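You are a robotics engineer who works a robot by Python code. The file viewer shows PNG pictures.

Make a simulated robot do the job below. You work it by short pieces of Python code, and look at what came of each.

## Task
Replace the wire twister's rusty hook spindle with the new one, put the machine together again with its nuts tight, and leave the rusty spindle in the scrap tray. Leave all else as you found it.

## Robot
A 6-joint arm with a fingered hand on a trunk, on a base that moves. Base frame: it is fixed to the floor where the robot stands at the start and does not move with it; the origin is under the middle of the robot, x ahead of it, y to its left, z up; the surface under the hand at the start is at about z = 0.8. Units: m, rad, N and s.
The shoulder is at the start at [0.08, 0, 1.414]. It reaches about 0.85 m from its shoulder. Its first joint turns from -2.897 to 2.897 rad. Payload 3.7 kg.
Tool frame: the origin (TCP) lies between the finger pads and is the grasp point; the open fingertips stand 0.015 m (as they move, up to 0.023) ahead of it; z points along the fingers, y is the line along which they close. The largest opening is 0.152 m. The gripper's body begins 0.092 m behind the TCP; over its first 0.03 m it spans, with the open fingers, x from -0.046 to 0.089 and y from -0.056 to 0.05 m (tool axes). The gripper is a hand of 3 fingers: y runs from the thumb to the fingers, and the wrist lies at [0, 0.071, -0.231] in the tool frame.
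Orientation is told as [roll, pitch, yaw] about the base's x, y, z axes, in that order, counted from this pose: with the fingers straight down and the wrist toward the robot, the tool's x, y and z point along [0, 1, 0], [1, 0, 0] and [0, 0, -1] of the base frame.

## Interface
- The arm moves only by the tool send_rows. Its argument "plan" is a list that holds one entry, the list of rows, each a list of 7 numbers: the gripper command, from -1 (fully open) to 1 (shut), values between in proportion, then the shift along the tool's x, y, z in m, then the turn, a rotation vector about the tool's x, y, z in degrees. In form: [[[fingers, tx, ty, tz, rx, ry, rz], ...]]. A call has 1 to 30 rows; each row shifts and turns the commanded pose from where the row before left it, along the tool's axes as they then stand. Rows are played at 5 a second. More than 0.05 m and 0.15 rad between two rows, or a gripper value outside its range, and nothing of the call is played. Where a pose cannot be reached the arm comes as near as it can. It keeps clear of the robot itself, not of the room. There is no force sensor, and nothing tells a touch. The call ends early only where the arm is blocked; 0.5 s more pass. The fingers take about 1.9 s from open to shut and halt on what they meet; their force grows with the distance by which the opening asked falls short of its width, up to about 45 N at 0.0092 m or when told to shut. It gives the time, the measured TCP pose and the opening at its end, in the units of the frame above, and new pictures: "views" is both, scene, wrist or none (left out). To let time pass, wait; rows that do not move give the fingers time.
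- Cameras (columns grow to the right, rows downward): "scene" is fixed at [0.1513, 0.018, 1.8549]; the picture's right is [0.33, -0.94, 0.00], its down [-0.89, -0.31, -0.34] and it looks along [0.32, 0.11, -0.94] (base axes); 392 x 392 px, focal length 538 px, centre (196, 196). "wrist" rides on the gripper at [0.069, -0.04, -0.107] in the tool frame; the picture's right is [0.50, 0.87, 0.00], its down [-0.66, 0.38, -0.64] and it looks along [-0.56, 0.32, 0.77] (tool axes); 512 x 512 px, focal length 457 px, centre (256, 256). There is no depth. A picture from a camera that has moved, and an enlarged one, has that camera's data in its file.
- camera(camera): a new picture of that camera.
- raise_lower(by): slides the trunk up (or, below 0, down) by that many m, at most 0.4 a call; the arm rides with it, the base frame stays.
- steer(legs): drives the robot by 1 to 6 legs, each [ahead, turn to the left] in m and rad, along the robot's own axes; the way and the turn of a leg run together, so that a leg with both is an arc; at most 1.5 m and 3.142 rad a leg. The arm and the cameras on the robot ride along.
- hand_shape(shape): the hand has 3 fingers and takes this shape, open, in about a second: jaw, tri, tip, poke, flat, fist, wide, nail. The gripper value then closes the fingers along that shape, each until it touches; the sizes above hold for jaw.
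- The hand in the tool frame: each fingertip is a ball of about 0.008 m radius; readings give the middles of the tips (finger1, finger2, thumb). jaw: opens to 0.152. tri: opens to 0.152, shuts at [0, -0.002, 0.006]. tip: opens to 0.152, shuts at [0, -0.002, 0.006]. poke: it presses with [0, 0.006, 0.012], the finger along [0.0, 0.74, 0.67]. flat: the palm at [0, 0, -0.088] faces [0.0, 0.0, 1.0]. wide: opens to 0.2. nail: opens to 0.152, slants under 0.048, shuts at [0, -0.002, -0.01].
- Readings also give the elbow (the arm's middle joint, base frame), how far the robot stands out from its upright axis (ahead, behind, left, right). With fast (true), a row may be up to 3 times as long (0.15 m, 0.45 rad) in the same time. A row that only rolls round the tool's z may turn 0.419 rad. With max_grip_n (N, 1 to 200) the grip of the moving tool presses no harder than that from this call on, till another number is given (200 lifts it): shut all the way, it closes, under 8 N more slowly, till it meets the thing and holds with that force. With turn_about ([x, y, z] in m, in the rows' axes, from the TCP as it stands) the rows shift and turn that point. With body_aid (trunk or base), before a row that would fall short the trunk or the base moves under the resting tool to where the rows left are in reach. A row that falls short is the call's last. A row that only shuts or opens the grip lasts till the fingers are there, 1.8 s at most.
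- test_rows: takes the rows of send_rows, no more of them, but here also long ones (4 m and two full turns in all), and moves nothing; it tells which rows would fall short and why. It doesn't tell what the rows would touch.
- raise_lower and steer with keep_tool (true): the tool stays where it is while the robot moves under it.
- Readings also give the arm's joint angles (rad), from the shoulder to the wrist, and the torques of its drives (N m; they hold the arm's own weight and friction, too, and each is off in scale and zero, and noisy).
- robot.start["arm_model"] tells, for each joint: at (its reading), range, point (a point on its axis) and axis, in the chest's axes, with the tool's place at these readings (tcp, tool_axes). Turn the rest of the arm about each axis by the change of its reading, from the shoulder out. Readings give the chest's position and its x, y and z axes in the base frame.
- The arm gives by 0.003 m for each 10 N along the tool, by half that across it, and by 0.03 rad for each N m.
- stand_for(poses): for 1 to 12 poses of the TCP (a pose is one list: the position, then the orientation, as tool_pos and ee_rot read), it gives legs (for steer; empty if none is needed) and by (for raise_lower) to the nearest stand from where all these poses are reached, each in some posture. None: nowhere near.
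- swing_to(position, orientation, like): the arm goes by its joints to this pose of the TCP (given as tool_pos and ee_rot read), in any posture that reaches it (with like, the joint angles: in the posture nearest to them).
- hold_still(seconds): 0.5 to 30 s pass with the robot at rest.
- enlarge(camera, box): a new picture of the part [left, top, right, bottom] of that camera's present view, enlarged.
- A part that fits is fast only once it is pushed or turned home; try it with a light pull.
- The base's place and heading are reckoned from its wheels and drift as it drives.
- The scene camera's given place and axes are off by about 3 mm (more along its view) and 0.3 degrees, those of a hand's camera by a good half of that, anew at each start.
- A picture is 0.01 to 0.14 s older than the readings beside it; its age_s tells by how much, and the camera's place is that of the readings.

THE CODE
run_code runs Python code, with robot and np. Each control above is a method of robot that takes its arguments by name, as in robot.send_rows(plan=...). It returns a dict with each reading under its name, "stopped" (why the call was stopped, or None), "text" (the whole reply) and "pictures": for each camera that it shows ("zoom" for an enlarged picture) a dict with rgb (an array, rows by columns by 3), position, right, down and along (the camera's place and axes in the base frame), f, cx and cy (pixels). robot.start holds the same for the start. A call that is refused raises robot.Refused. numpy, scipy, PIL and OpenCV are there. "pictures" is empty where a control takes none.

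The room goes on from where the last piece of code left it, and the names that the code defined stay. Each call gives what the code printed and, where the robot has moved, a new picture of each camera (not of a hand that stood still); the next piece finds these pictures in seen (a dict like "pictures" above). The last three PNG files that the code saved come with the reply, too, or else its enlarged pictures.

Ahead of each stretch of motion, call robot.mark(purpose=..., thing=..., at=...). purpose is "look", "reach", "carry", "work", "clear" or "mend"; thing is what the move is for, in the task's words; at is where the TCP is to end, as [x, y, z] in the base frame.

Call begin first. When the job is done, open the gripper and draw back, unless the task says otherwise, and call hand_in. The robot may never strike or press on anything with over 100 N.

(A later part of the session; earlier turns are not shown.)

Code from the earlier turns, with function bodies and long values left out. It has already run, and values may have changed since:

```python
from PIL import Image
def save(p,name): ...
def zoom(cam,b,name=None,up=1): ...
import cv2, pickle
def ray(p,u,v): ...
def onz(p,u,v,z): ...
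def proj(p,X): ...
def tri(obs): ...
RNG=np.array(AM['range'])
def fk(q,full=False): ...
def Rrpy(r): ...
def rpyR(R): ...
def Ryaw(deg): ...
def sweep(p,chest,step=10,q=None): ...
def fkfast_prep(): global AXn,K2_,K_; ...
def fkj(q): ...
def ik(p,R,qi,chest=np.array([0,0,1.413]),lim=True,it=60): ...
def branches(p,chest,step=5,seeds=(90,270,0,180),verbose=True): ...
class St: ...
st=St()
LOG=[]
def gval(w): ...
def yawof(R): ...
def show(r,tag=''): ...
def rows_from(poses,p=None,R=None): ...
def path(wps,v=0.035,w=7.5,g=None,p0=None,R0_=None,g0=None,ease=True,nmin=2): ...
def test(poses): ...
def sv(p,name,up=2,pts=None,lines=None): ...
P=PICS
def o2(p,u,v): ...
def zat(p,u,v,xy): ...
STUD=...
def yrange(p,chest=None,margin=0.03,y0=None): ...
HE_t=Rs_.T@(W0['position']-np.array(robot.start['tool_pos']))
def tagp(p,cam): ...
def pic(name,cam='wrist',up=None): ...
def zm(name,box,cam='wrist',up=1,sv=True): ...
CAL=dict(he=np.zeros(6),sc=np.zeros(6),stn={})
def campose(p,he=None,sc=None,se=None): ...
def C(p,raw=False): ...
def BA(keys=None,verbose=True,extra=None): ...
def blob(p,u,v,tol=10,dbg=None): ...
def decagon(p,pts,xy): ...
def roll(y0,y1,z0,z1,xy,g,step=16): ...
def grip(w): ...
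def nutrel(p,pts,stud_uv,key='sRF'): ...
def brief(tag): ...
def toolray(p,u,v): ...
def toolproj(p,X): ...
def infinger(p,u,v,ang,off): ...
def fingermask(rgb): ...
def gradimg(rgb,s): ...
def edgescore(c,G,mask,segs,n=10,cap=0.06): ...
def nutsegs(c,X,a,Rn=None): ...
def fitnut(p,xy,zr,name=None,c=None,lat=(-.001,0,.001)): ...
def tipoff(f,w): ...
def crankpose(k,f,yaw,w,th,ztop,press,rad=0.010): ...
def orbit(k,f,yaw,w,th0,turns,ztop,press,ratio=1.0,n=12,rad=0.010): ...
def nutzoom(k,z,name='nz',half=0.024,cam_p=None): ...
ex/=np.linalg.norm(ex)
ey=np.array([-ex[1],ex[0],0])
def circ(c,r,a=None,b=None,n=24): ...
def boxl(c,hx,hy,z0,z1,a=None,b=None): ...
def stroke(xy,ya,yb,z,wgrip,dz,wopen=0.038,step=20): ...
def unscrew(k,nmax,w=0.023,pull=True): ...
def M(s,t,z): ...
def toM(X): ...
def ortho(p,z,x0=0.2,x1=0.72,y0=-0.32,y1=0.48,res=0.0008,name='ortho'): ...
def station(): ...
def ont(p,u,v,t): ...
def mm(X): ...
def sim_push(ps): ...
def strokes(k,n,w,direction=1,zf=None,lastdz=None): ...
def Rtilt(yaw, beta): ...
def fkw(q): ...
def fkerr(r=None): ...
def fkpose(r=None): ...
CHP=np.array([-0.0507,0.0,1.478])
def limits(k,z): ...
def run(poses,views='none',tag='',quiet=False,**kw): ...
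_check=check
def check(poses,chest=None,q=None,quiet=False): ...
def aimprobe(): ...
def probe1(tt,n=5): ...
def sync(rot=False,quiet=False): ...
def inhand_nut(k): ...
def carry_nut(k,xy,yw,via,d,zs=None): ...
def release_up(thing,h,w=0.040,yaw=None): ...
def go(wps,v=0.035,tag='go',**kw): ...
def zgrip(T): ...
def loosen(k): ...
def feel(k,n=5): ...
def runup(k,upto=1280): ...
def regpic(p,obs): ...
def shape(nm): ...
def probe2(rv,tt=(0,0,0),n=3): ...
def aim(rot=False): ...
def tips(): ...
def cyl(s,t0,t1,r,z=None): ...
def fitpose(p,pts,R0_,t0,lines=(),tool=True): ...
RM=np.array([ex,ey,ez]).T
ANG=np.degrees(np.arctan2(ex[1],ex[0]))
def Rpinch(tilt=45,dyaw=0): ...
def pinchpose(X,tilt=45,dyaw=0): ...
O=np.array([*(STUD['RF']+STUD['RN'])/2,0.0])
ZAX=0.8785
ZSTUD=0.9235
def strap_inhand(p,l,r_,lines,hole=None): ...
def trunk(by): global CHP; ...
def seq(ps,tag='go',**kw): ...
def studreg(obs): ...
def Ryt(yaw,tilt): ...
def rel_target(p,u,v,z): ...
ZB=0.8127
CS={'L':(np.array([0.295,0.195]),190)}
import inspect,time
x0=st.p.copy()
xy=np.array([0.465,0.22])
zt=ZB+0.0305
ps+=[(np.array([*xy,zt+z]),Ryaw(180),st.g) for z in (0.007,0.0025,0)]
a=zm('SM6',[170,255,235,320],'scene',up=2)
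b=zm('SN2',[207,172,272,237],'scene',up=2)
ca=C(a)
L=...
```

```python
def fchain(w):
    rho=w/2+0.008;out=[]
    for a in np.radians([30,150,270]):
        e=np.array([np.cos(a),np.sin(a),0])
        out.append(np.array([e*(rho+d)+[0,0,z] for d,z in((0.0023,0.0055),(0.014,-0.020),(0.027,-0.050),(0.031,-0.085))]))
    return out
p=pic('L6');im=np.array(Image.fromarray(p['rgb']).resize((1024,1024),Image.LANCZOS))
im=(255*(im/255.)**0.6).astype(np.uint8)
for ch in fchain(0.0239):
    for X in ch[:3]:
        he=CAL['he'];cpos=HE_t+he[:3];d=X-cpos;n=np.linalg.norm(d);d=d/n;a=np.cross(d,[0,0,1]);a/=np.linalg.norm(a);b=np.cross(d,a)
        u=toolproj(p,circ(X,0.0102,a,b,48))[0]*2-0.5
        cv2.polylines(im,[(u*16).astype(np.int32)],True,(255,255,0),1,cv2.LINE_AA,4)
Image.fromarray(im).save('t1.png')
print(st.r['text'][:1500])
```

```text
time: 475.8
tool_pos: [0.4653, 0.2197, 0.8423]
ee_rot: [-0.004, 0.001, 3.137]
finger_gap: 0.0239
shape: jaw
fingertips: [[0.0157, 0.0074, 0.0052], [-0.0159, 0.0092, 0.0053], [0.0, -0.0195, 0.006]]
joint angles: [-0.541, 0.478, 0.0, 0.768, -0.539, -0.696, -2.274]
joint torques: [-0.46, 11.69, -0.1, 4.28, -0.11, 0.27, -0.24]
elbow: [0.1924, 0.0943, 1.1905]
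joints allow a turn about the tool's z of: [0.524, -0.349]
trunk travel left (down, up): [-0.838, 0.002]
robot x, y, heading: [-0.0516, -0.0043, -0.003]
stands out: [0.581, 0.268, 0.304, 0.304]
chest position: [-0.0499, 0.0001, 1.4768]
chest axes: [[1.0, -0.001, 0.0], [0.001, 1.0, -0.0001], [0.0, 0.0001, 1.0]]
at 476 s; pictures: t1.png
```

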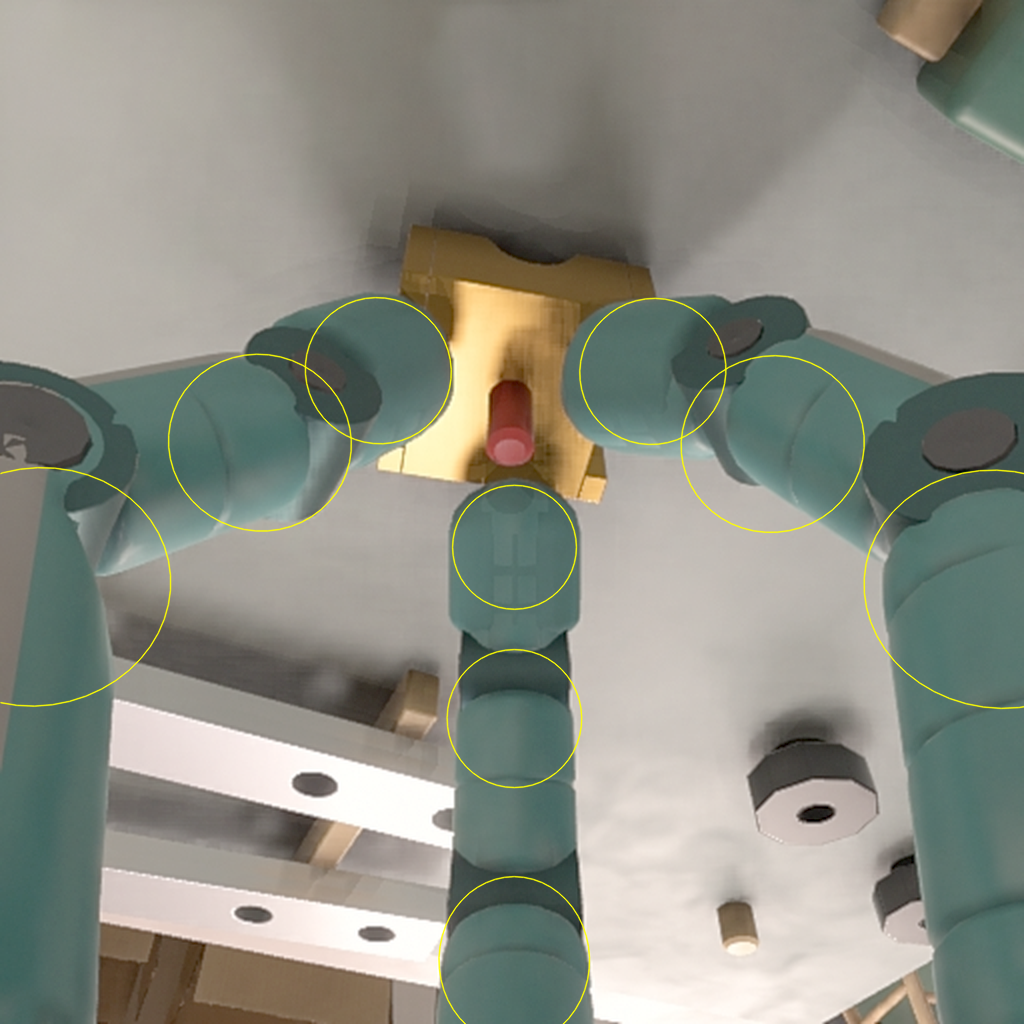

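```python
def dbox(Q,lo,hi):
    d=np.maximum(np.maximum(np.array(lo)-Q,Q-np.array(hi)),0);return np.linalg.norm(d,axis=1)
def obst(Q):  # Q in machine mm
    o={}
    o['cpill']=np.minimum(*[np.minimum(dbox(Q,(-9.7,t-12,800),(9.7,t+12,892)),dbox(Q,(-7.7,t-10,800),(7.7,t+10,894))) for t in(0,80)])
    o['npill']=np.minimum(*[dbox(Q,(-75,t-12,800),(-40.3,t+12,893.3)) for t in(0,80)])
    o['fpill']=np.minimum(*[dbox(Q,(40,t-12,800),(75,t+12,894)) for t in(0,80)])
    o['stud']=np.min([np.hypot(np.maximum(np.hypot(Q[:,0]-s,Q[:,1]-t)-4,0),np.maximum(Q[:,2]-923.3,0)) for s in(-58,58) for t in(0,80)],axis=0)
    o['low']=np.minimum(*[dbox(Q,(-44,t-18,800),(-6,t+18,878.5)) for t in(0,80)])
    o['fcap']=np.minimum(*[dbox(Q,(6,t-18,800),(44,t+18,894.6)) for t in(0,80)])
    o['gear']=np.hypot(np.maximum(np.hypot(Q[:,0]-25,Q[:,2]-878.5)-39.5,0),np.maximum(np.abs(Q[:,1]-41.5)-7,0))
    o['plate']=np.where((Q[:,0]<90)&(Q[:,1]<105),Q[:,2]-828,Q[:,2]-812.7)
    return o
def fpts(ws):
    out=[]
    for i in range(3):
        ch=fchain(ws[i])[i];out.append(np.vstack([np.linspace(ch[j],ch[j+1],12) for j in range(3)]))
    return np.vstack(out)
def clear(p,R,ws):
    X=fpts(ws)@R.T+p;Q=np.stack([(X-O)@ex,(X-O)@ey,X[:,2]],1)*1000
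    return {k:round(v.min()-10.2,1) for k,v in obst(Q).items()}
def spose(c,beta,y0,dl,yaw=ANG):
    R=Rtilt(yaw,beta);return np.array(c)-R@[0,y0,0.0055+dl],R
print(ANG,Rtilt(ANG,45).T@RM)
SC=M(-.025,.0405,ZAX)
for b in (40,45,48,51,54):
    for dl in (0.003,0.005,0.007):
        y0=0.01485-np.sqrt(0.0162**2-dl**2)
        p,R=spose(SC,b,y0,dl)
        for nm,ws in(('shut',(.039,.039,.028)),('open',(.044,)*3)):
            c=clear(p,R,ws);print(b,dl,nm,{k:float(v) for k,v in c.items() if v<8})
```

```text
4.7752164100450125 [[-0.      1.      0.    ]
 [ 0.7071  0.      0.7071]
 [ 0.7071  0.     -0.7071]]
40 0.003 shut {'cpill': -4.9, 'low': 2.4, 'gear': 7.7}
40 0.003 open {'cpill': -6.2, 'low': 3.2}
40 0.005 shut {'cpill': -3.3, 'low': 3.6}
40 0.005 open {'cpill': -4.4, 'low': 4.4}
40 0.007 shut {'cpill': -1.4, 'stud': 7.8, 'low': 4.6}
40 0.007 open {'cpill': -2.3, 'low': 5.4}
45 0.003 shut {'cpill': -3.8, 'stud': 5.4, 'low': 3.2, 'gear': 7.9}
45 0.003 open {'cpill': -4.9, 'stud': 7.0, 'low': 4.1}
45 0.005 shut {'cpill': -2.1, 'stud': 4.5, 'low': 4.3}
45 0.005 open {'cpill': -2.9, 'stud': 6.0, 'low': 5.2}
45 0.007 shut {'cpill': -0.0, 'npill': 7.7, 'stud': 3.2, 'low': 5.1}
45 0.007 open {'cpill': -0.8, 'stud': 4.7, 'low': 6.0}
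48 0.003 shut {'cpill': -3.1, 'stud': 2.7, 'low': 3.7}
48 0.003 open {'cpill': -4.1, 'stud': 4.3, 'low': 4.6}
48 0.005 shut {'cpill': -1.3, 'npill': 7.8, 'stud': 1.7, 'low': 4.6}
48 0.005 open {'cpill': -2.0, 'stud': 3.3, 'low': 5.6}
48 0.007 shut {'cpill': 0.8, 'npill': 6.6, 'stud': 0.4, 'low': 5.4}
48 0.007 open {'cpill': 0.1, 'npill': 7.8, 'stud': 1.9, 'low': 6.3}
51 0.003 shut {'cpill': -2.4, 'npill': 7.6, 'stud': -0.1, 'low': 4.1}
51 0.003 open {'cpill': -3.2, 'stud': 1.6, 'low': 5.1}
51 0.005 shut {'cpill': -0.5, 'npill': 6.7, 'stud': -1.0, 'low': 5.0}
51 0.005 open {'cpill': -1.1, 'npill': 7.9, 'stud': 0.6, 'low': 5.9}
51 0.007 shut {'cpill': 1.7, 'npill': 5.5, 'stud': -2.4, 'low': 5.6}
51 0.007 open {'cpill': 1.0, 'npill': 6.7, 'stud': -0.8, 'low': 6.6}
54 0.003 shut {'cpill': -1.6, 'npill': 6.5, 'stud': -2.8, 'low': 4.5}
54 0.003 open {'cpill': -2.3, 'npill': 7.7, 'stud': -1.1, 'low': 5.5}
54 0.005 shut {'cpill': 0.4, 'npill': 5.6, 'stud': -3.7, 'low': 5.2}
54 0.005 open {'cpill': -0.2, 'npill': 6.8, 'stud': -2.1, 'low': 6.3}
54 0.007 shut {'cpill': 2.5, 'npill': 4.4, 'stud': -5.1, 'low': 5.8}
54 0.007 open {'cpill': 1.9, 'npill': 5.6, 'stud': -3.4, 'low': 6.8}
at 476 s; pictures: none, as the robot has not moved
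```

```python
from scipy.optimize import brentq
def natural(dl,sink=0.0):
    Rb=10.2-sink
    def y0p(rc):
        x=0.866*rc;r=9.5+np.sqrt(max(Rb**2-(x-18)**2,0));return rc/2-np.sqrt(r*r-dl*dl)
    f=lambda rc:np.hypot(rc+y0p(rc),dl)-(14.3+Rb)
    rc=brentq(f,22,30);return rc,y0p(rc)
for dl in (0,2,4,5,6,7):
    rc,y0=natural(dl);w=2*(rc-10.3)/1000
    print('dl',dl,'rc',round(rc,1),'y0',round(y0,1),'opening',round(w,4),[round(x,1) for x in natural(dl,1.5)])
    for b in (48,51,54,57):
        p,R=spose(SC,b,y0/1000,dl/1000)
        print('   ',b,*[(nm,{k:float(v) for k,v in clear(p,R,ws).items() if v<5}) for nm,ws in(('shut',(w,)*3),('open',(w+.006,)*3))])
# knuckle axles from the picture
p=P['L6']
for (u,v,a) in ((318,372,None),(35,428,None),(735,333,None),(968,440,None)):
    o,d=toolray(p,u/2,v/2)
    for ang in (30,270):
        e=np.array([np.cos(np.radians(ang)),np.sin(np.radians(ang)),0]);l=np.array([-e[1],e[0],0]);l=l*np.sign(l@o)
        k=(0.0100-o@l)/(d@l);X=o+k*d
        if X@e>0 and k>0: print(u,v,ang,'rho',round(X@e*1000,1),'z',round(X[2]*1000,1))
```

```text
dl 0 rc 28.0 y0 -3.5 opening 0.0355 [26.5, np.float64(-3.5)]
    48 ('shut', {'cpill': -5.4, 'stud': 4.8, 'low': 2.8}) ('open', {'cpill': -7.5, 'low': 4.0})
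    51 ('shut', {'cpill': -4.9, 'stud': 2.0, 'low': 3.4}) ('open', {'cpill': -6.6, 'stud': 3.9, 'low': 4.6})
    54 ('shut', {'cpill': -4.2, 'stud': -0.8, 'low': 4.0}) ('open', {'cpill': -5.6, 'stud': 1.2})
    57 ('shut', {'cpill': -3.5, 'stud': -3.5, 'low': 4.5}) ('open', {'cpill': -4.7, 'stud': -1.4})
dl 2 rc 27.9 y0 -3.5 opening 0.0353 [26.4, np.float64(-3.4)]
    48 ('shut', {'cpill': -4.1, 'stud': 4.3, 'low': 4.1}) ('open', {'cpill': -5.6})
    51 ('shut', {'cpill': -3.3, 'stud': 1.5, 'low': 4.7}) ('open', {'cpill': -4.6, 'stud': 3.2})
    54 ('shut', {'cpill': -2.6, 'stud': -1.3}) ('open', {'cpill': -3.7, 'stud': 0.5})
    57 ('shut', {'cpill': -1.7, 'stud': -4.1}) ('open', {'cpill': -2.7, 'stud': -2.2})
dl 4 rc 27.7 y0 -3.5 opening 0.0347 [26.1, np.float64(-3.4)]
    48 ('shut', {'cpill': -2.4, 'stud': 3.6}) ('open', {'cpill': -3.6})
    51 ('shut', {'cpill': -1.5, 'stud': 0.8}) ('open', {'cpill': -2.6, 'stud': 2.5})
    54 ('shut', {'cpill': -0.7, 'stud': -2.0}) ('open', {'cpill': -1.6, 'stud': -0.2})
    57 ('shut', {'cpill': 0.2, 'stud': -4.6}) ('open', {'cpill': -0.6, 'stud': -2.9})
dl 5 rc 27.5 y0 -3.5 opening 0.0343 [25.8, np.float64(-3.4)]
    48 ('shut', {'cpill': -1.4, 'stud': 3.2}) ('open', {'cpill': -2.6, 'stud': 4.9})
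    51 ('shut', {'cpill': -0.6, 'stud': 0.5}) ('open', {'cpill': -1.6, 'stud': 2.1})
    54 ('shut', {'cpill': 0.3, 'stud': -2.2}) ('open', {'cpill': -0.6, 'stud': -0.7})
    57 ('shut', {'cpill': 1.2, 'stud': -5.0}) ('open', {'cpill': 0.4, 'stud': -3.4})
dl 6 rc 27.2 y0 -3.4 opening 0.0338 [25.5, np.float64(-3.3)]
    48 ('shut', {'cpill': -0.4, 'stud': 2.9}) ('open', {'cpill': -1.6, 'stud': 4.4})
    51 ('shut', {'cpill': 0.4, 'stud': 0.1}) ('open', {'cpill': -0.6, 'stud': 1.6})
    54 ('shut', {'cpill': 1.3, 'stud': -2.7}) ('open', {'cpill': 0.4, 'stud': -1.1})
    57 ('shut', {'cpill': 2.2, 'stud': -5.5}) ('open', {'cpill': 1.4, 'stud': -3.8})
dl 7 rc 26.9 y0 -3.4 opening 0.0331 [25.2, np.float64(-3.3)]
    48 ('shut', {'cpill': 0.6, 'stud': 2.4}) ('open', {'cpill': -0.5, 'stud': 4.0})
    51 ('shut', {'cpill': 1.5, 'stud': -0.4}) ('open', {'cpill': 0.5, 'stud': 1.2})
    54 ('shut', {'cpill': 2.4, 'stud': -3.1}) ('open', {'cpill': 1.5, 'stud': -1.5})
    57 ('shut', {'cpill': 3.3, 'stud': -5.7}) ('open', {'cpill': 2.5, 'stud': -4.2})
318 372 270 rho 31.7 z -16.7
35 428 270 rho 52.6 z -42.9
735 333 30 rho 35.3 z -10.7
968 440 30 rho 50.0 z -42.4
at 476 s; pictures: none, as the robot has not moved
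```

```python
for k in ['J7','J6','J5','J1','I7','D2']:
    p=P[k];print(k,p['f'],p.get('stn'))
for k,n in (('J7','t1'),('J1','t2')):
    p=P[k];im=np.array(Image.fromarray(p['rgb']).resize((1024,1024),Image.LANCZOS));Image.fromarray((255*(im/255.)**0.65).astype(np.uint8)).save(n+'.png')
print([(l[0],l[1]['time'],l[1]['finger_gap']) for l in LOG[-32:]])
```

```text
J7 457.0 111
J6 457.0 110
J5 457.0 108
J1 457.0 104
I7 457.0 101
D2 1671.3 28
[('', 419.3, 0.0267), ('', 420.3, 0.0263), ('go', 423.6, 0.026), ('trunk', 425.9, 0.026), ('set', 426.8, 0.0278), ('', 428.3, 0.0376), ('', 429.1, 0.0393), ('trunk', 431.9, 0.0395), ('go', 434.7, 0.0356), ('', 436.0, 0.0349), ('', 437.2, 0.0262), ('', 438.3, 0.0245), ('lift', 439.7, 0.0255), ('go', 443.0, 0.0243), ('trunk', 445.0, 0.0243), ('set', 446.1, 0.0245), ('', 447.6, 0.0399), ('', 448.7, 0.0402), ('trunk', 450.8, 0.0402), ('go', 454.4, 0.0174), ('', 455.5, 0.0186), ('', 456.6, 0.0134), ('', 457.7, 0.013), ('place', 462.8, 0.0132), ('', 463.5, 0.0133), ('', 464.6, 0.0201), ('go', 467.2, 0.0209), ('down', 468.4, 0.0194), ('grip', 469.4, 0.0151), ('lift', 470.5, 0.0133), ('place', 474.2, 0.0127), ('', 475.8, 0.0239)]
at 476 s; pictures: t1.png, t2.png
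```

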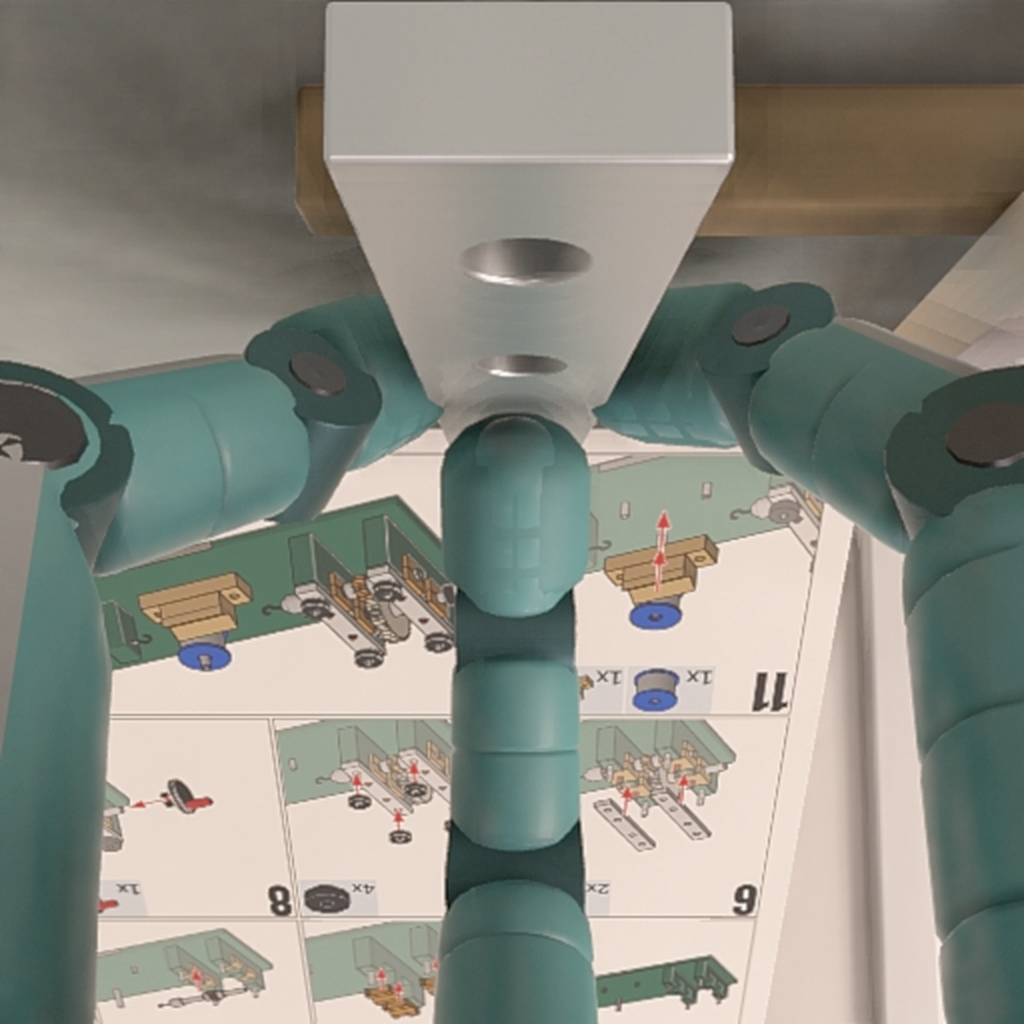

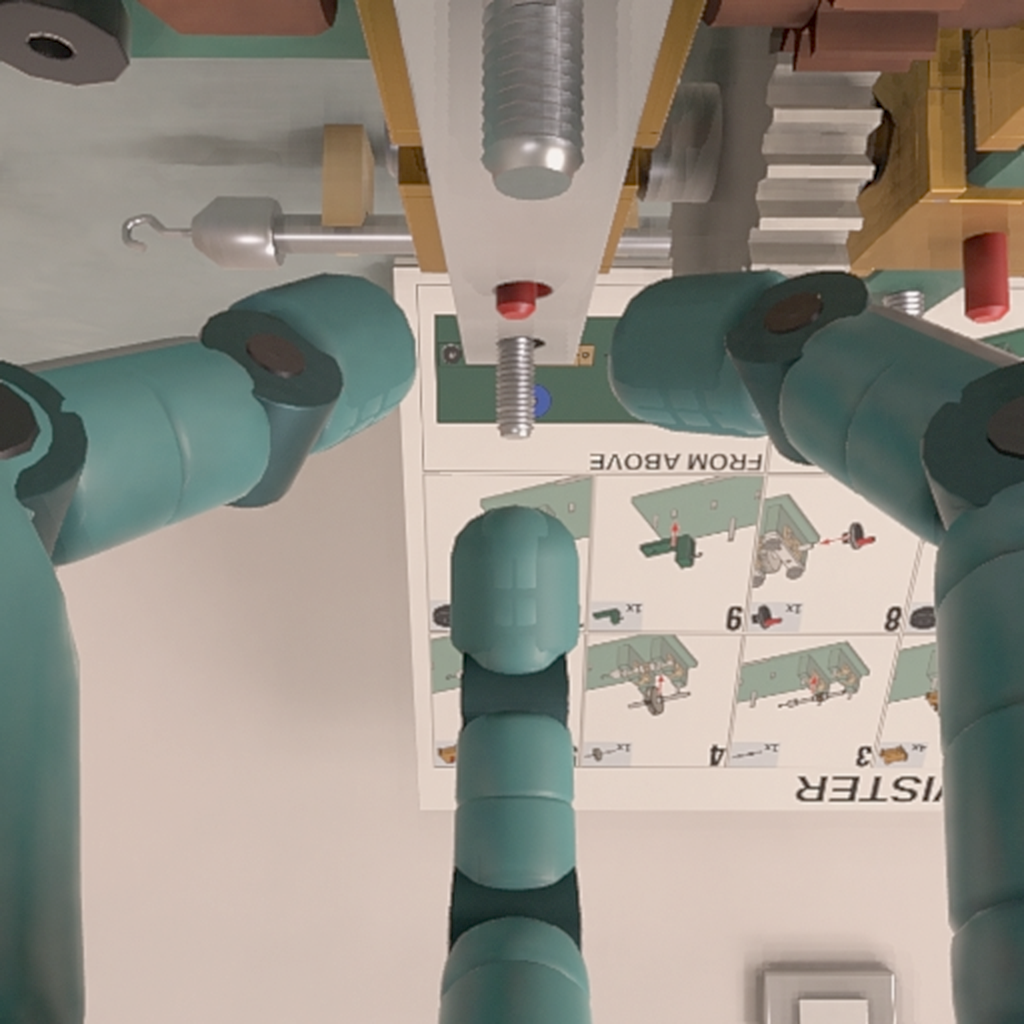

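```python
p=P['J1']
for (u,v,ang) in ((275,355,270),(794,312,30),(1040,428,30)):
    o,d=toolray(p,u/2,v/2)
    e=np.array([np.cos(np.radians(ang)),np.sin(np.radians(ang)),0]);l=np.array([-e[1],e[0],0]);l=l*np.sign(l@o)
    for hw in(.009,.010):
        k=(hw-o@l)/(d@l);X=o+k*d;print(u,v,ang,hw,'rho',round(X@e*1000,1),'z',round(X[2]*1000,1))
print([l[1]['fingertips'] for l in LOG if l[1]['time']==434.7])
# widths of the front finger
e=np.array([np.cos(np.radians(150)),np.sin(np.radians(150)),0])
for (d,z,wpx) in((.002,.003,128),(.022,-.027,118),(.030,-.042,130)):
    X=e*(.026+d)+[0,0,z];u,sc=toolproj(p,X);print((u*2).round(),'width mm',wpx/2/sc*1000)
def fchain(w):
    rho=w/2+0.008;out=[]
    for a in np.radians([30,150,270]):
        e=np.array([np.cos(a),np.sin(a),0])
        out.append(np.array([e*(rho+d)+[0,0,z] for d,z in((0.0023,0.0055),(0.014,-0.011),(0.029,-0.042),(0.031,-0.085))]))
    return out
for dl in (2,4,5,6):
    rc,y0=natural(dl);w=2*(rc-10.3)/1000
    print('dl',dl)
    for b in (51,54,57,60,63):
        p,R=spose(SC,b,y0/1000,dl/1000)
        print('   ',b,*[(nm,{k:float(v) for k,v in clear(p,R,ws).items() if v<5}) for nm,ws in(('shut',(w,)*3),('open',(w+.005,)*3))])
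```

```text
275 355 270 0.009 rho 36.7 z -15.7
275 355 270 0.01 rho 36.8 z -17.2
794 312 30 0.009 rho 42.2 z -10.4
794 312 30 0.01 rho 42.1 z -12.0
1040 428 30 0.009 rho 55.4 z -43.2
1040 428 30 0.01 rho 55.1 z -44.3
[[[0.0207, 0.012, 0.005], [-0.0208, 0.0123, 0.0059], [-0.0001, -0.0259, 0.0062]]]
[[514. 583.]] width mm [21.3312]
[[514. 810.]] width mm [18.3574]
[[514. 930.]] width mm [19.3213]
dl 2
    51 ('shut', {'cpill': -3.3, 'stud': 4.8, 'low': 4.7}) ('open', {'cpill': -4.5})
    54 ('shut', {'cpill': -2.6, 'stud': 2.1}) ('open', {'cpill': -3.6, 'stud': 4.0})
    57 ('shut', {'cpill': -1.7, 'stud': -0.5}) ('open', {'cpill': -2.6, 'stud': 1.4})
    60 ('shut', {'cpill': -0.9, 'stud': -3.0}) ('open', {'cpill': -1.6, 'stud': -1.1})
    63 ('shut', {'cpill': -0.0, 'stud': -5.4}) ('open', {'cpill': -0.6, 'stud': -3.4})
dl 4
    51 ('shut', {'cpill': -1.5, 'stud': 3.9}) ('open', {'cpill': -2.5})
    54 ('shut', {'cpill': -0.7, 'stud': 1.2}) ('open', {'cpill': -1.5, 'stud': 3.0})
    57 ('shut', {'cpill': 0.2, 'stud': -1.5}) ('open', {'cpill': -0.6, 'stud': 0.4})
    60 ('shut', {'cpill': 1.1, 'stud': -4.1}) ('open', {'cpill': 0.4, 'stud': -2.1})
    63 ('shut', {'cpill': 1.9, 'stud': -6.6}) ('open', {'cpill': 1.4, 'stud': -4.4})
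dl 5
    51 ('shut', {'cpill': -0.6, 'stud': 3.4}) ('open', {'cpill': -1.5})
    54 ('shut', {'cpill': 0.3, 'stud': 0.7}) ('open', {'cpill': -0.5, 'stud': 2.5})
    57 ('shut', {'cpill': 1.2, 'stud': -2.0}) ('open', {'cpill': 0.5, 'stud': -0.1})
    60 ('shut', {'cpill': 2.1, 'stud': -4.5}) ('open', {'cpill': 1.4, 'stud': -2.6})
    63 ('shut', {'cpill': 3.0, 'stud': -7.0}) ('open', {'cpill': 2.4, 'stud': -5.1})
dl 6
    51 ('shut', {'cpill': 0.4, 'stud': 3.0}) ('open', {'cpill': -0.5, 'stud': 4.6})
    54 ('shut', {'cpill': 1.3, 'stud': 0.3}) ('open', {'cpill': 0.5, 'stud': 1.9})
    57 ('shut', {'cpill': 2.2, 'stud': -2.4}) ('open', {'cpill': 1.5, 'stud': -0.7})
    60 ('shut', {'cpill': 3.1, 'stud': -5.1}) ('open', {'cpill': 2.5, 'stud': -3.3})
    63 ('shut', {'cpill': 4.0, 'npill': 4.8, 'stud': -7.7}) ('open', {'cpill': 3.4, 'stud': -5.8})
at 476 s; pictures: none, as the robot has not moved
```

```python
def fchain(w):
    rho=w/2+0.008;out=[]
    for a in np.radians([30,150,270]):
        e=np.array([np.cos(a),np.sin(a),0])
        out.append(np.array([e*(rho+d)+[0,0,z] for d,z in((0.0023,0.0055),(0.016,-0.011),(0.030,-0.043),(0.031,-0.085))]))
    return out
for h in (0.002,0.003,0.005):
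  for dl in (1,3):
    rc,y0=natural(dl);w=2*(rc-10.3)/1000
    for b in (54,57,60):
        wo=2*(24.7-y0+h*1000*np.sin(np.radians(b))+2-10.3)/1000
        p,R=spose(SC+[0,0,h],b,y0/1000,dl/1000)
        print(h,dl,b,round(wo,4),*[(nm,{k:float(v) for k,v in clear(p,R,ws).items() if v<5}) for nm,ws in(('shut',(w,)*3),('mid',((w+wo)/2,)*3),('open',(wo,)*3))])
print(RNG)
q0=np.array(st.r['joint angles'])
p,R=spose(SC+[0,0,.003],57,-.0035,.003)
for chz in np.arange(1.478,1.2,-0.03):
    out=[]
    for qi in ([0,-.2,0,1.8,0,-1.2,0],[0,0.3,0,1.8,0,-0.5,0],[0,0,0,2.2,0,0.5,0]):
        q,e=ik(p,R,qi,np.array([CHP[0],0,chz]));out.append((round(e,4),q.round(2)))
    print(round(chz,3),min(out,key=lambda o:o[0]))
```

```text
0.002 1 54 0.0431 ('shut', {'cpill': -2.8, 'stud': 4.1}) ('mid', {'cpill': -3.4}) ('open', {'cpill': -3.5})
0.002 1 57 0.0432 ('shut', {'cpill': -2.0, 'stud': 1.5}) ('mid', {'cpill': -2.5, 'stud': 3.0}) ('open', {'cpill': -2.5, 'stud': 4.5})
0.002 1 60 0.0433 ('shut', {'cpill': -1.1, 'stud': -1.0}) ('mid', {'cpill': -1.5, 'stud': 0.5}) ('open', {'cpill': -1.5, 'stud': 2.2})
0.002 3 54 0.0431 ('shut', {'cpill': -0.9, 'stud': 3.4}) ('mid', {'cpill': -1.4, 'stud': 4.8}) ('open', {'cpill': -1.5})
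0.002 3 57 0.0432 ('shut', {'cpill': -0.0, 'stud': 0.8}) ('mid', {'cpill': -0.5, 'stud': 2.3}) ('open', {'cpill': -0.5, 'stud': 3.8})
0.002 3 60 0.0433 ('shut', {'cpill': 0.8, 'stud': -1.7}) ('mid', {'cpill': 0.5, 'stud': -0.2}) ('open', {'cpill': 0.5, 'stud': 1.4})
0.003 1 54 0.0447 ('shut', {'cpill': -2.3, 'stud': 4.6}) ('mid', {'cpill': -2.8}) ('open', {'cpill': -2.6})
0.003 1 57 0.0449 ('shut', {'cpill': -1.5, 'stud': 2.1}) ('mid', {'cpill': -1.8, 'stud': 3.9}) ('open', {'cpill': -1.6})
0.003 1 60 0.045 ('shut', {'cpill': -0.6, 'stud': -0.4}) ('mid', {'cpill': -0.9, 'stud': 1.5}) ('open', {'cpill': -0.6, 'stud': 3.4})
0.003 3 54 0.0447 ('shut', {'cpill': -0.4, 'stud': 3.9}) ('mid', {'cpill': -0.8}) ('open', {'cpill': -0.7})
0.003 3 57 0.0449 ('shut', {'cpill': 0.5, 'stud': 1.4}) ('mid', {'cpill': 0.1, 'stud': 3.1}) ('open', {'cpill': 0.3})
0.003 3 60 0.045 ('shut', {'cpill': 1.3, 'stud': -1.2}) ('mid', {'cpill': 1.0, 'stud': 0.6}) ('open', {'cpill': 1.2, 'stud': 2.7})
0.005 1 54 0.0479 ('shut', {'cpill': -1.1}) ('mid', {'cpill': -1.2}) ('open', {'cpill': -1.2})
0.005 1 57 0.0482 ('shut', {'cpill': -0.2, 'stud': 3.3}) ('mid', {'cpill': -0.3}) ('open', {'cpill': -0.1})
0.005 1 60 0.0485 ('shut', {'cpill': 0.6, 'stud': 0.8}) ('mid', {'cpill': 0.6, 'stud': 3.2}) ('open', {'cpill': 1.0})
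0.005 3 54 0.0479 ('shut', {'cpill': 0.8}) ('mid', {'cpill': 0.7}) ('open', {'cpill': 0.8})
0.005 3 57 0.0482 ('shut', {'cpill': 1.7, 'stud': 2.5}) ('mid', {'cpill': 1.6, 'stud': 4.9}) ('open', {'cpill': 1.8})
0.005 3 60 0.0485 ('shut', {'cpill': 2.5, 'stud': 0.0}) ('mid', {'cpill': 2.5, 'stud': 2.5}) ('open', {'cpill': 2.9})
[[-2.8623  2.8623]
 [-1.1519  2.1642]
 [ 0.      0.    ]
 [ 0.0349  2.5656]
 [-2.8623  2.8623]
 [-2.0071  0.9599]
 [-3.002   3.002 ]]
1.478 (np.float64(0.0), array([-1.57, -0.77,  0.  ,  1.99, -0.22,  0.17, -1.23]))
1.448 (np.float64(0.0), array([-1.57, -0.79,  0.  ,  2.12, -0.22,  0.06, -1.24]))
1.418 (np.float64(0.0), array([-1.57, -0.8 ,  0.  ,  2.24, -0.21, -0.04, -1.25]))
1.388 (np.float64(0.0), array([-1.57, -0.8 ,  0.  ,  2.35, -0.21, -0.16, -1.26]))
1.358 (np.float64(0.0), array([-1.57, -0.79,  0.  ,  2.46, -0.21, -0.28, -1.27]))
1.328 (np.float64(0.0), array([-1.57, -0.77,  0.  ,  2.56, -0.21, -0.4 , -1.28]))
1.298 (np.float64(0.0449), array([-1.57, -0.74,  0.  ,  2.57, -0.21, -0.53, -1.3 ]))
1.268 (np.float64(0.0889), array([-1.57, -0.7 ,  0.  ,  2.57, -0.22, -0.68, -1.31]))
1.238 (np.float64(0.1285), array([-1.57, -0.64,  0.  ,  2.57, -0.23, -0.85, -1.33]))
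1.208 (np.float64(0.1578), array([-1.57, -0.55,  0.  ,  2.57, -0.26, -1.05, -1.37]))
at 476 s; pictures: none, as the robot has not moved
```

```python
def bestik(p,R,ch):
    out=[]
    az=np.arctan2(p[1]-ch[1],p[0]-ch[0]-0.08)
    for qi in ([-az,-.2,0,1.8,0,-1.2,0],[-az,0.3,0,1.8,0,-0.5,0],[-az,0.6,0,1.0,0,-0.5,0]):
        q,e=ik(p,R,qi,np.array(ch));out.append((round(float(e),4),q.round(2)))
    return min(out,key=lambda o:o[0])
for b in (51,54,57):
  p,R=spose(SC+[0,0,.004],b,-.0035,.003)
  for cx in (-0.05,-0.10,-0.14,-0.18,-0.22):
    print(b,cx,*[(chz,)+bestik(p,R,[cx,0,chz]) for chz in (1.478,1.40,1.32)])
print('new')
for b in (15,22):
  p,R=spose([0.52,0.047,0.84],b,-.0035,.003)
  for cx in (-0.05,-0.10,-0.14,-0.18):
    print(b,cx,[ (round(chz,2),bestik(p,R,[cx,0,chz])[0]) for chz in np.arange(1.2,1.48,0.04)])
a,b_,Jm,pts=fkj(np.array(st.r['joint angles']));print(a,pts)
```

```text
51 -0.05 (1.478, 0.0, array([-1.53, -0.73,  0.  ,  2.03, -0.17, -0.  , -1.28])) (1.4, 0.0, array([-1.53, -0.74,  0.  ,  2.33, -0.17, -0.29, -1.3 ])) (1.32, 0.0151, array([-1.53, -0.68,  0.  ,  2.57, -0.17, -0.63, -1.32]))
51 -0.1 (1.478, 0.0, array([-1.45, -0.59,  0.  ,  1.92, -0.16, -0.03, -1.37])) (1.4, 0.0, array([-1.45, -0.6 ,  0.  ,  2.22, -0.16, -0.32, -1.38])) (1.32, 0.0, array([-1.45, -0.53,  0.  ,  2.48, -0.16, -0.65, -1.4 ]))
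51 -0.14 (1.478, 0.0, array([-1.41, -0.48,  0.  ,  1.81, -0.15, -0.03, -1.41])) (1.4, 0.0, array([-1.41, -0.48,  0.  ,  2.12, -0.15, -0.33, -1.42])) (1.32, 0.0, array([-1.41, -0.42,  0.  ,  2.36, -0.15, -0.64, -1.43]))
51 -0.18 (1.478, 0.0, array([-1.38, -0.36,  0.  ,  1.69, -0.14, -0.02, -1.45])) (1.4, 0.0, array([-1.38, -0.37,  0.  ,  1.99, -0.14, -0.32, -1.46])) (1.32, 0.0, array([-1.38, -0.31,  0.  ,  2.23, -0.14, -0.62, -1.46]))
51 -0.22 (1.478, 0.0, array([-1.35, -0.24,  0.  ,  1.54, -0.14,  0.01, -1.47])) (1.4, 0.0, array([-1.35, -0.26,  0.  ,  1.85, -0.14, -0.29, -1.48])) (1.32, 0.0, array([-1.35, -0.2 ,  0.  ,  2.09, -0.14, -0.58, -1.49]))
54 -0.05 (1.478, 0.0, array([-1.55, -0.75,  0.  ,  2.01, -0.19,  0.08, -1.26])) (1.4, 0.0, array([-1.55, -0.77,  0.  ,  2.33, -0.19, -0.21, -1.28])) (1.32, 0.0156, array([-1.55, -0.72,  0.  ,  2.57, -0.19, -0.53, -1.31]))
54 -0.1 (1.478, 0.0, array([-1.46, -0.62,  0.  ,  1.91, -0.17,  0.06, -1.35])) (1.4, 0.0, array([-1.46, -0.63,  0.  ,  2.22, -0.17, -0.24, -1.37])) (1.32, 0.0, array([-1.46, -0.57,  0.  ,  2.48, -0.17, -0.56, -1.39]))
54 -0.14 (1.478, 0.0, array([-1.42, -0.51,  0.  ,  1.81, -0.16,  0.05, -1.4 ])) (1.4, 0.0, array([-1.42, -0.52,  0.  ,  2.12, -0.16, -0.25, -1.42])) (1.32, 0.0, array([-1.42, -0.46,  0.  ,  2.37, -0.16, -0.56, -1.43]))
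54 -0.18 (1.478, 0.0, array([-1.38, -0.39,  0.  ,  1.69, -0.15,  0.06, -1.44])) (1.4, 0.0, array([-1.38, -0.41,  0.  ,  2.  , -0.15, -0.24, -1.45])) (1.32, 0.0, array([-1.38, -0.35,  0.  ,  2.25, -0.15, -0.55, -1.46]))
54 -0.22 (1.478, 0.0, array([-1.35, -0.27,  0.  ,  1.54, -0.14,  0.08, -1.47])) (1.4, 0.0, array([-1.35, -0.29,  0.  ,  1.87, -0.14, -0.22, -1.48])) (1.32, 0.0, array([-1.35, -0.24,  0.  ,  2.11, -0.14, -0.51, -1.48]))
57 -0.05 (1.478, 0.0, array([-1.57, -0.77,  0.  ,  2.  , -0.22,  0.17, -1.23])) (1.4, 0.0, array([-1.57, -0.8 ,  0.  ,  2.31, -0.21, -0.12, -1.26])) (1.32, 0.0138, array([-1.57, -0.76,  0.  ,  2.57, -0.21, -0.44, -1.29]))
57 -0.1 (1.478, 0.0, array([-1.47, -0.64,  0.  ,  1.9 , -0.19,  0.14, -1.33])) (1.4, 0.0, array([-1.47, -0.66,  0.  ,  2.22, -0.18, -0.15, -1.36])) (1.32, 0.0, array([-1.47, -0.61,  0.  ,  2.49, -0.19, -0.47, -1.38]))
57 -0.14 (1.478, 0.0, array([-1.42, -0.53,  0.  ,  1.8 , -0.17,  0.13, -1.39])) (1.4, 0.0, array([-1.42, -0.55,  0.  ,  2.12, -0.17, -0.16, -1.41])) (1.32, 0.0, array([-1.42, -0.5 ,  0.  ,  2.38, -0.17, -0.48, -1.42]))
57 -0.18 (1.478, 0.0, array([-1.39, -0.42,  0.  ,  1.69, -0.16,  0.14, -1.43])) (1.4, 0.0, array([-1.39, -0.44,  0.  ,  2.01, -0.16, -0.16, -1.44])) (1.32, 0.0, array([-1.39, -0.39,  0.  ,  2.26, -0.16, -0.47, -1.46]))
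57 -0.22 (1.478, 0.0, array([-1.36, -0.3 ,  0.  ,  1.55, -0.15,  0.16, -1.46])) (1.4, 0.0, array([-1.36, -0.32,  0.  ,  1.87, -0.15, -0.14, -1.47])) (1.32, 0.0, array([-1.36, -0.28,  0.  ,  2.13, -0.15, -0.44, -1.48]))
new
15 -0.05 [(np.float64(1.2), 0.0), (np.float64(1.24), 0.0), (np.float64(1.28), 0.0), (np.float64(1.32), 0.0), (np.float64(1.36), 0.0), (np.float64(1.4), 0.0), (np.float64(1.44), 0.0048), (np.float64(1.48), 0.0278)]
15 -0.1 [(np.float64(1.2), 0.0), (np.float64(1.24), 0.0), (np.float64(1.28), 0.0), (np.float64(1.32), 0.0), (np.float64(1.36), 0.0071), (np.float64(1.4), 0.0231), (np.float64(1.44), 0.0424), (np.float64(1.48), 0.06)]
15 -0.14 [(np.float64(1.2), 0.0), (np.float64(1.24), 0.0034), (np.float64(1.28), 0.0141), (np.float64(1.32), 0.0233), (np.float64(1.36), 0.0374), (np.float64(1.4), 0.0527), (np.float64(1.44), 0.0676), (np.float64(1.48), 0.0818)]
15 -0.18 [(np.float64(1.2), 0.0276), (np.float64(1.24), 0.0346), (np.float64(1.28), 0.0402), (np.float64(1.32), 0.0535), (np.float64(1.36), 0.0652), (np.float64(1.4), 0.0774), (np.float64(1.44), 0.0899), (np.float64(1.48), 0.1019)]
22 -0.05 [(np.float64(1.2), 0.0), (np.float64(1.24), 0.0), (np.float64(1.28), 0.0), (np.float64(1.32), 0.0), (np.float64(1.36), 0.0), (np.float64(1.4), 0.0), (np.float64(1.44), 0.0), (np.float64(1.48), 0.0054)]
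22 -0.1 [(np.float64(1.2), 0.0), (np.float64(1.24), 0.0), (np.float64(1.28), 0.0), (np.float64(1.32), 0.0), (np.float64(1.36), 0.0), (np.float64(1.4), 0.0), (np.float64(1.44), 0.0191), (np.float64(1.48), 0.0413)]
22 -0.14 [(np.float64(1.2), 0.0), (np.float64(1.24), 0.0), (np.float64(1.28), 0.0), (np.float64(1.32), 0.0), (np.float64(1.36), 0.0156), (np.float64(1.4), 0.0307), (np.float64(1.44), 0.0486), (np.float64(1.48), 0.0681)]
22 -0.18 [(np.float64(1.2), 0.0039), (np.float64(1.24), 0.014), (np.float64(1.28), 0.0221), (np.float64(1.32), 0.0323), (np.float64(1.36), 0.0433), (np.float64(1.4), 0.0591), (np.float64(1.44), 0.0756), (np.float64(1.48), 0.0867)]
[ 0.449  -0.3115 -0.4908] [[ 0.08    0.0002  0.0983]
 [ 0.08    0.0002  0.0001]
 [ 0.3113 -0.1639 -0.193 ]
 [ 0.3756 -0.2094 -0.2382]
 [ 0.5196 -0.3115 -0.2603]
 [ 0.4747 -0.3115 -0.3139]]
at 476 s; pictures: none, as the robot has not moved
```

```python
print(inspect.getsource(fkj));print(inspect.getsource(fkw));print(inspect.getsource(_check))
print(robot.start['arm_model'])
import types,builtins
used=set()
def names(co):
    s=set(co.co_names)
    for k in co.co_consts:
        if isinstance(k,types.CodeType): s|=names(k)
    return s
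for nme,f in list(globals().items()):
    if isinstance(f,types.FunctionType) and f.__globals__ is globals(): used|=names(f.__code__)
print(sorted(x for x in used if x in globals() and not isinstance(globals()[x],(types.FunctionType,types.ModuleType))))
```

```text
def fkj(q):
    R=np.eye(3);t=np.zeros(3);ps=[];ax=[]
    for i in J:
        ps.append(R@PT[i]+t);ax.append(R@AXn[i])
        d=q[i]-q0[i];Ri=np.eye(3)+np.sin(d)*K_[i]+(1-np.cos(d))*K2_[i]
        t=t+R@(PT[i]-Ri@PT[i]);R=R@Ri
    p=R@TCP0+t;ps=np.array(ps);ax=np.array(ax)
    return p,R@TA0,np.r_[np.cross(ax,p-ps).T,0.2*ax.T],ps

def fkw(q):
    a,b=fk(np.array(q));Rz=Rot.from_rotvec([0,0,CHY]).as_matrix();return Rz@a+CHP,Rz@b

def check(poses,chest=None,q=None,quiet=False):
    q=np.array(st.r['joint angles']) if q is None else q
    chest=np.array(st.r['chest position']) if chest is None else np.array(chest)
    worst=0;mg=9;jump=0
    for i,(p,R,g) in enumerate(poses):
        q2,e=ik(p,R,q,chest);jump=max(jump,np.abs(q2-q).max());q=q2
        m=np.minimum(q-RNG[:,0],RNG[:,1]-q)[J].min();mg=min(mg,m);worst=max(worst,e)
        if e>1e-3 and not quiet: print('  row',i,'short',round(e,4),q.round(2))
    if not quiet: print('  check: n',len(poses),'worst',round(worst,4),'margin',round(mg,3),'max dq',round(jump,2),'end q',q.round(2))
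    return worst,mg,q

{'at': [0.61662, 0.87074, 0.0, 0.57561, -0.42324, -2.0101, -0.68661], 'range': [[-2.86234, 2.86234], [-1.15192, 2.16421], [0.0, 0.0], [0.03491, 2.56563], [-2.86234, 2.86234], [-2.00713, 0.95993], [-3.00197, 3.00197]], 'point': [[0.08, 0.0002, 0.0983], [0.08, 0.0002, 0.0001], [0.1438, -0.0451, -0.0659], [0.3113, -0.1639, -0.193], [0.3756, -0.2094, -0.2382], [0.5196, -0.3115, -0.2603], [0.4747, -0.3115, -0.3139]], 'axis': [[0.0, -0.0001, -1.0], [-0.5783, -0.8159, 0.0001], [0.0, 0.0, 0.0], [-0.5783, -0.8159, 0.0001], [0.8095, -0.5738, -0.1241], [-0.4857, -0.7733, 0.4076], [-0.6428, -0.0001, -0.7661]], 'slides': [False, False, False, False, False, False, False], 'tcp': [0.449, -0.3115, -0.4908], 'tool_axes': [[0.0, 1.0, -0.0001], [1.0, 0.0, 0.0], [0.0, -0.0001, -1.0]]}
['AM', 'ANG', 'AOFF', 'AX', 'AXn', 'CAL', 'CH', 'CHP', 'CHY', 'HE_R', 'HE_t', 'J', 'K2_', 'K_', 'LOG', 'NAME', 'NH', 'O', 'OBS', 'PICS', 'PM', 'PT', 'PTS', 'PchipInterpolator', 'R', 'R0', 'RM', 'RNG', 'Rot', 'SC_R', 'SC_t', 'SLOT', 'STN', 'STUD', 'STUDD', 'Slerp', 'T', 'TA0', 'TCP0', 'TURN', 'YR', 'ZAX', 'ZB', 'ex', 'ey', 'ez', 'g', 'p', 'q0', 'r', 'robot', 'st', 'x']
at 476 s; pictures: none, as the robot has not moved
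```

```python
q0=np.array(robot.start['arm_model']['at']);brief('x')
for b in (51,54,57):
  p,R=spose(SC+[0,0,.004],b,-.0035,.003)
  for cx in (-0.05,-0.10,-0.14,-0.18):
    print(b,cx,*[(chz,)+bestik(p,R,[cx,0,chz]) for chz in (1.478,1.40,1.32)])
print('new')
for b in (15,22):
  p,R=spose([0.52,0.047,0.84],b,-.0035,.003)
  for cx in (-0.05,-0.10,-0.14,-0.18):
    print(b,cx,[ (float(round(chz,2)),bestik(p,R,[cx,0,chz])[0]) for chz in np.arange(1.16,1.48,0.04)])
```

```text
x t 475.8 fk [-0.9 -0.1  0.4] [ 0.3  0.  -0.2] rd [ 0.3 -0.3 -1.2] gap 0.0239 tq [-0.46, 11.69, -0.1, 4.28, -0.11, 0.27, -0.24] ch 1.4768
51 -0.05 (1.478, 0.0, array([-0.38, -0.33,  0.  ,  1.83, -0.06, -1.32,  0.3 ])) (1.4, 0.0, array([-0.38, -0.35,  0.  ,  2.14, -0.06, -1.61,  0.29])) (1.32, 0.0, array([-0.38, -0.28,  0.  ,  2.41, -0.06, -1.94,  0.27]))
51 -0.1 (1.478, 0.0, array([-0.3 , -0.2 ,  0.  ,  1.73, -0.04, -1.34,  0.22])) (1.4, 0.0, array([-0.3 , -0.21,  0.  ,  2.03, -0.04, -1.64,  0.21])) (1.32, 0.0, array([-0.3 , -0.14,  0.  ,  2.28, -0.04, -1.96,  0.19]))
51 -0.14 (1.478, 0.0, array([-0.25, -0.09,  0.  ,  1.62, -0.03, -1.35,  0.17])) (1.4, 0.0, array([-0.25, -0.09,  0.  ,  1.92, -0.03, -1.64,  0.16])) (1.32, 0.0, array([-0.25, -0.02,  0.  ,  2.17, -0.03, -1.95,  0.15]))
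51 -0.18 (1.478, 0.0, array([-0.22,  0.03,  0.  ,  1.5 , -0.03, -1.33,  0.14])) (1.4, 0.0, array([-0.22,  0.02,  0.  ,  1.8 , -0.03, -1.63,  0.13])) (1.32, 0.0, array([-0.22,  0.08,  0.  ,  2.04, -0.03, -1.93,  0.12]))
54 -0.05 (1.478, 0.0, array([-0.4 , -0.36,  0.  ,  1.82, -0.08, -1.23,  0.33])) (1.4, 0.0, array([-0.4 , -0.38,  0.  ,  2.13, -0.07, -1.52,  0.31])) (1.32, 0.0, array([-0.4 , -0.33,  0.  ,  2.41, -0.08, -1.85,  0.28]))
54 -0.1 (1.478, 0.0, array([-0.31, -0.22,  0.  ,  1.72, -0.06, -1.26,  0.23])) (1.4, 0.0, array([-0.31, -0.24,  0.  ,  2.03, -0.05, -1.55,  0.22])) (1.32, 0.0, array([-0.31, -0.18,  0.  ,  2.29, -0.06, -1.87,  0.2 ]))
54 -0.14 (1.478, 0.0, array([-0.26, -0.11,  0.  ,  1.62, -0.04, -1.27,  0.18])) (1.4, 0.0, array([-0.26, -0.13,  0.  ,  1.93, -0.04, -1.56,  0.17])) (1.32, 0.0, array([-0.26, -0.06,  0.  ,  2.18, -0.04, -1.88,  0.16]))
54 -0.18 (1.478, 0.0, array([-0.22,  0.  ,  0.  ,  1.5 , -0.04, -1.26,  0.15])) (1.4, 0.0, array([-0.22, -0.01,  0.  ,  1.81, -0.03, -1.56,  0.14])) (1.32, 0.0, array([-0.22,  0.04,  0.  ,  2.06, -0.04, -1.86,  0.13]))
57 -0.05 (1.478, 0.0, array([-0.42, -0.38,  0.  ,  1.8 , -0.1 , -1.14,  0.36])) (1.4, 0.0, array([-0.42, -0.41,  0.  ,  2.12, -0.1 , -1.43,  0.33])) (1.32, 0.0, array([-0.41, -0.37,  0.  ,  2.4 , -0.1 , -1.75,  0.3 ]))
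57 -0.1 (1.478, 0.0, array([-0.32, -0.25,  0.  ,  1.71, -0.07, -1.17,  0.25])) (1.4, 0.0, array([-0.32, -0.27,  0.  ,  2.02, -0.07, -1.46,  0.23])) (1.32, 0.0, array([-0.32, -0.22,  0.  ,  2.29, -0.07, -1.78,  0.21]))
57 -0.14 (1.478, 0.0, array([-0.27, -0.14,  0.  ,  1.61, -0.06, -1.18,  0.2 ])) (1.4, 0.0, array([-0.27, -0.16,  0.  ,  1.93, -0.05, -1.48,  0.18])) (1.32, 0.0, array([-0.27, -0.1 ,  0.  ,  2.19, -0.05, -1.79,  0.16]))
57 -0.18 (1.478, 0.0, array([-0.23, -0.02,  0.  ,  1.49, -0.05, -1.18,  0.16])) (1.4, 0.0, array([-0.23, -0.04,  0.  ,  1.81, -0.04, -1.48,  0.14])) (1.32, 0.0, array([-0.23,  0.01,  0.  ,  2.07, -0.04, -1.78,  0.13]))
new
15 -0.05 [(1.16, 0.3226), (1.2, 0.2558), (1.24, 0.1871), (1.28, 0.125), (1.32, 0.0682), (1.36, 0.0136), (1.4, 0.0), (1.44, 0.0037), (1.48, 0.027)]
15 -0.1 [(1.16, 0.2008), (1.2, 0.1462), (1.24, 0.0935), (1.28, 0.0404), (1.32, 0.0), (1.36, 0.0071), (1.4, 0.024), (1.44, 0.0414), (1.48, 0.0598)]
15 -0.14 [(1.16, 0.0808), (1.2, 0.0329), (1.24, 0.0027), (1.28, 0.0164), (1.32, 0.0279), (1.36, 0.0396), (1.4, 0.0516), (1.44, 0.067), (1.48, 0.0827)]
15 -0.18 [(1.16, 0.0203), (1.2, 0.0257), (1.24, 0.0364), (1.28, 0.0403), (1.32, 0.0548), (1.36, 0.0619), (1.4, 0.0765), (1.44, 0.0904), (1.48, 0.1063)]
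22 -0.05 [(1.16, 0.2908), (1.2, 0.2296), (1.24, 0.1668), (1.28, 0.1088), (1.32, 0.0559), (1.36, 0.0066), (1.4, 0.0), (1.44, 0.0), (1.48, 0.0048)]
22 -0.1 [(1.16, 0.2017), (1.2, 0.1471), (1.24, 0.0959), (1.28, 0.047), (1.32, 0.0), (1.36, 0.0), (1.4, 0.0), (1.44, 0.0213), (1.48, 0.0412)]
22 -0.14 [(1.16, 0.1159), (1.2, 0.0728), (1.24, 0.0281), (1.28, 0.0), (1.32, 0.0), (1.36, 0.0153), (1.4, 0.0324), (1.44, 0.0456), (1.48, 0.0673)]
22 -0.18 [(1.16, 0.0), (1.2, 0.0036), (1.24, 0.0148), (1.28, 0.0224), (1.32, 0.0353), (1.36, 0.0457), (1.4, 0.0604), (1.44, 0.0748), (1.48, 0.0916)]
at 476 s; pictures: none, as the robot has not moved
```

```python
def manyik(p,R,ch,j7s=(0,2.5,-2.5)):
    out=[];az=np.arctan2(p[1]-ch[1],p[0]-ch[0]-0.08)
    for j7 in j7s:
        for qi in ([-az,0.3,0,1.4,0,-1.0,j7],[-az,0.9,0,0.6,0,-0.8,j7]):
            q,e=ik(p,R,qi,np.array(ch),it=40);out.append((round(float(e),4),q.round(2)))
    return min(out,key=lambda o:o[0])
for yw in (-174,-195):
  for b in (-20,-35):
    p,R=spose([0.635,-0.375,0.832],b,-.0035,.003,yaw=yw)
    for cx in (-0.10,-0.05,0.0):
        r=[(float(round(chz,2)),)+manyik(p,R,[cx,0,chz],(2.5,)) for chz in np.arange(0.95,1.40,0.05)]
        print(yw,b,cx,[(x[0],x[1]) for x in r])
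for k in ['ref0','ref1','ref2','ref3','ref4','ref5','ref6']: print(k,P[k]['f'],P[k]['cx'],P[k]['cy'])
zm('ST1',[292,150,392,250],'scene',up=2);zm('ST2',[150,292,330,392],'scene',up=2)
```

```text
-174 -20 -0.1 [(0.95, 0.0336), (1.0, 0.0329), (1.05, 0.0331), (1.1, 0.0368), (1.15, 0.041), (1.2, 0.0525), (1.25, 0.0647), (1.3, 0.0779), (1.35, 0.0914)]
-174 -20 -0.05 [(0.95, 0.0), (1.0, 0.0), (1.05, 0.0), (1.1, 0.0), (1.15, 0.0045), (1.2, 0.0175), (1.25, 0.0353), (1.3, 0.0518), (1.35, 0.0685)]
-174 -20 0.0 [(0.95, 0.0), (1.0, 0.0), (1.05, 0.0), (1.1, 0.0), (1.15, 0.0), (1.2, 0.0), (1.25, 0.0), (1.3, 0.0159), (1.35, 0.0392)]
-174 -35 -0.1 [(0.95, 0.0), (1.0, 0.0), (1.05, 0.0018), (1.1, 0.0083), (1.15, 0.0196), (1.2, 0.0353), (1.25, 0.0517), (1.3, 0.0687), (1.35, 0.0906)]
-174 -35 -0.05 [(0.95, 0.0), (1.0, 0.0), (1.05, 0.0), (1.1, 0.0), (1.15, 0.0), (1.2, 0.0007), (1.25, 0.0206), (1.3, 0.0402), (1.35, 0.0582)]
-174 -35 0.0 [(0.95, 0.0), (1.0, 0.0), (1.05, 0.0), (1.1, 0.0), (1.15, 0.0), (1.2, 0.0), (1.25, 0.0), (1.3, 0.0134), (1.35, 0.0363)]
-195 -20 -0.1 [(0.95, 0.0068), (1.0, 0.0037), (1.05, 0.003), (1.1, 0.0073), (1.15, 0.0248), (1.2, 0.0352), (1.25, 0.0499), (1.3, 0.0632), (1.35, 0.0782)]
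-195 -20 -0.05 [(0.95, 0.0), (1.0, 0.0), (1.05, 0.0), (1.1, 0.0), (1.15, 0.0), (1.2, 0.0), (1.25, 0.0036), (1.3, 0.0298), (1.35, 0.0505)]
-195 -20 0.0 [(0.95, 0.0), (1.0, 0.0), (1.05, 0.0), (1.1, 0.0), (1.15, 0.0), (1.2, 0.0), (1.25, 0.0), (1.3, 0.0), (1.35, 0.0175)]
-195 -35 -0.1 [(0.95, 0.0), (1.0, 0.0), (1.05, 0.0), (1.1, 0.0), (1.15, 0.0), (1.2, 0.0), (1.25, 0.0198), (1.3, 0.0408), (1.35, 0.07)]
-195 -35 -0.05 [(0.95, 0.0), (1.0, 0.0), (1.05, 0.0), (1.1, 0.0), (1.15, 0.0), (1.2, 0.0), (1.25, 0.0), (1.3, 0.0088), (1.35, 0.046)]
-195 -35 0.0 [(0.95, 0.0), (1.0, 0.0), (1.05, 0.0), (1.1, 0.0), (1.15, 0.0), (1.2, 0.0), (1.25, 0.0), (1.3, 0.0), (1.35, 0.0026)]
ref0 3247.6 398.0 -84.4
ref1 3247.6 66.3 -84.4
ref2 3247.6 398.0 -386.0
ref3 3247.6 66.3 -386.0
ref4 3247.6 -265.4 -386.0
ref5 3247.6 -54.3 126.6
ref6 3247.6 -325.7 96.5
at 476 s; pictures: ST1.png, ST2.png
```

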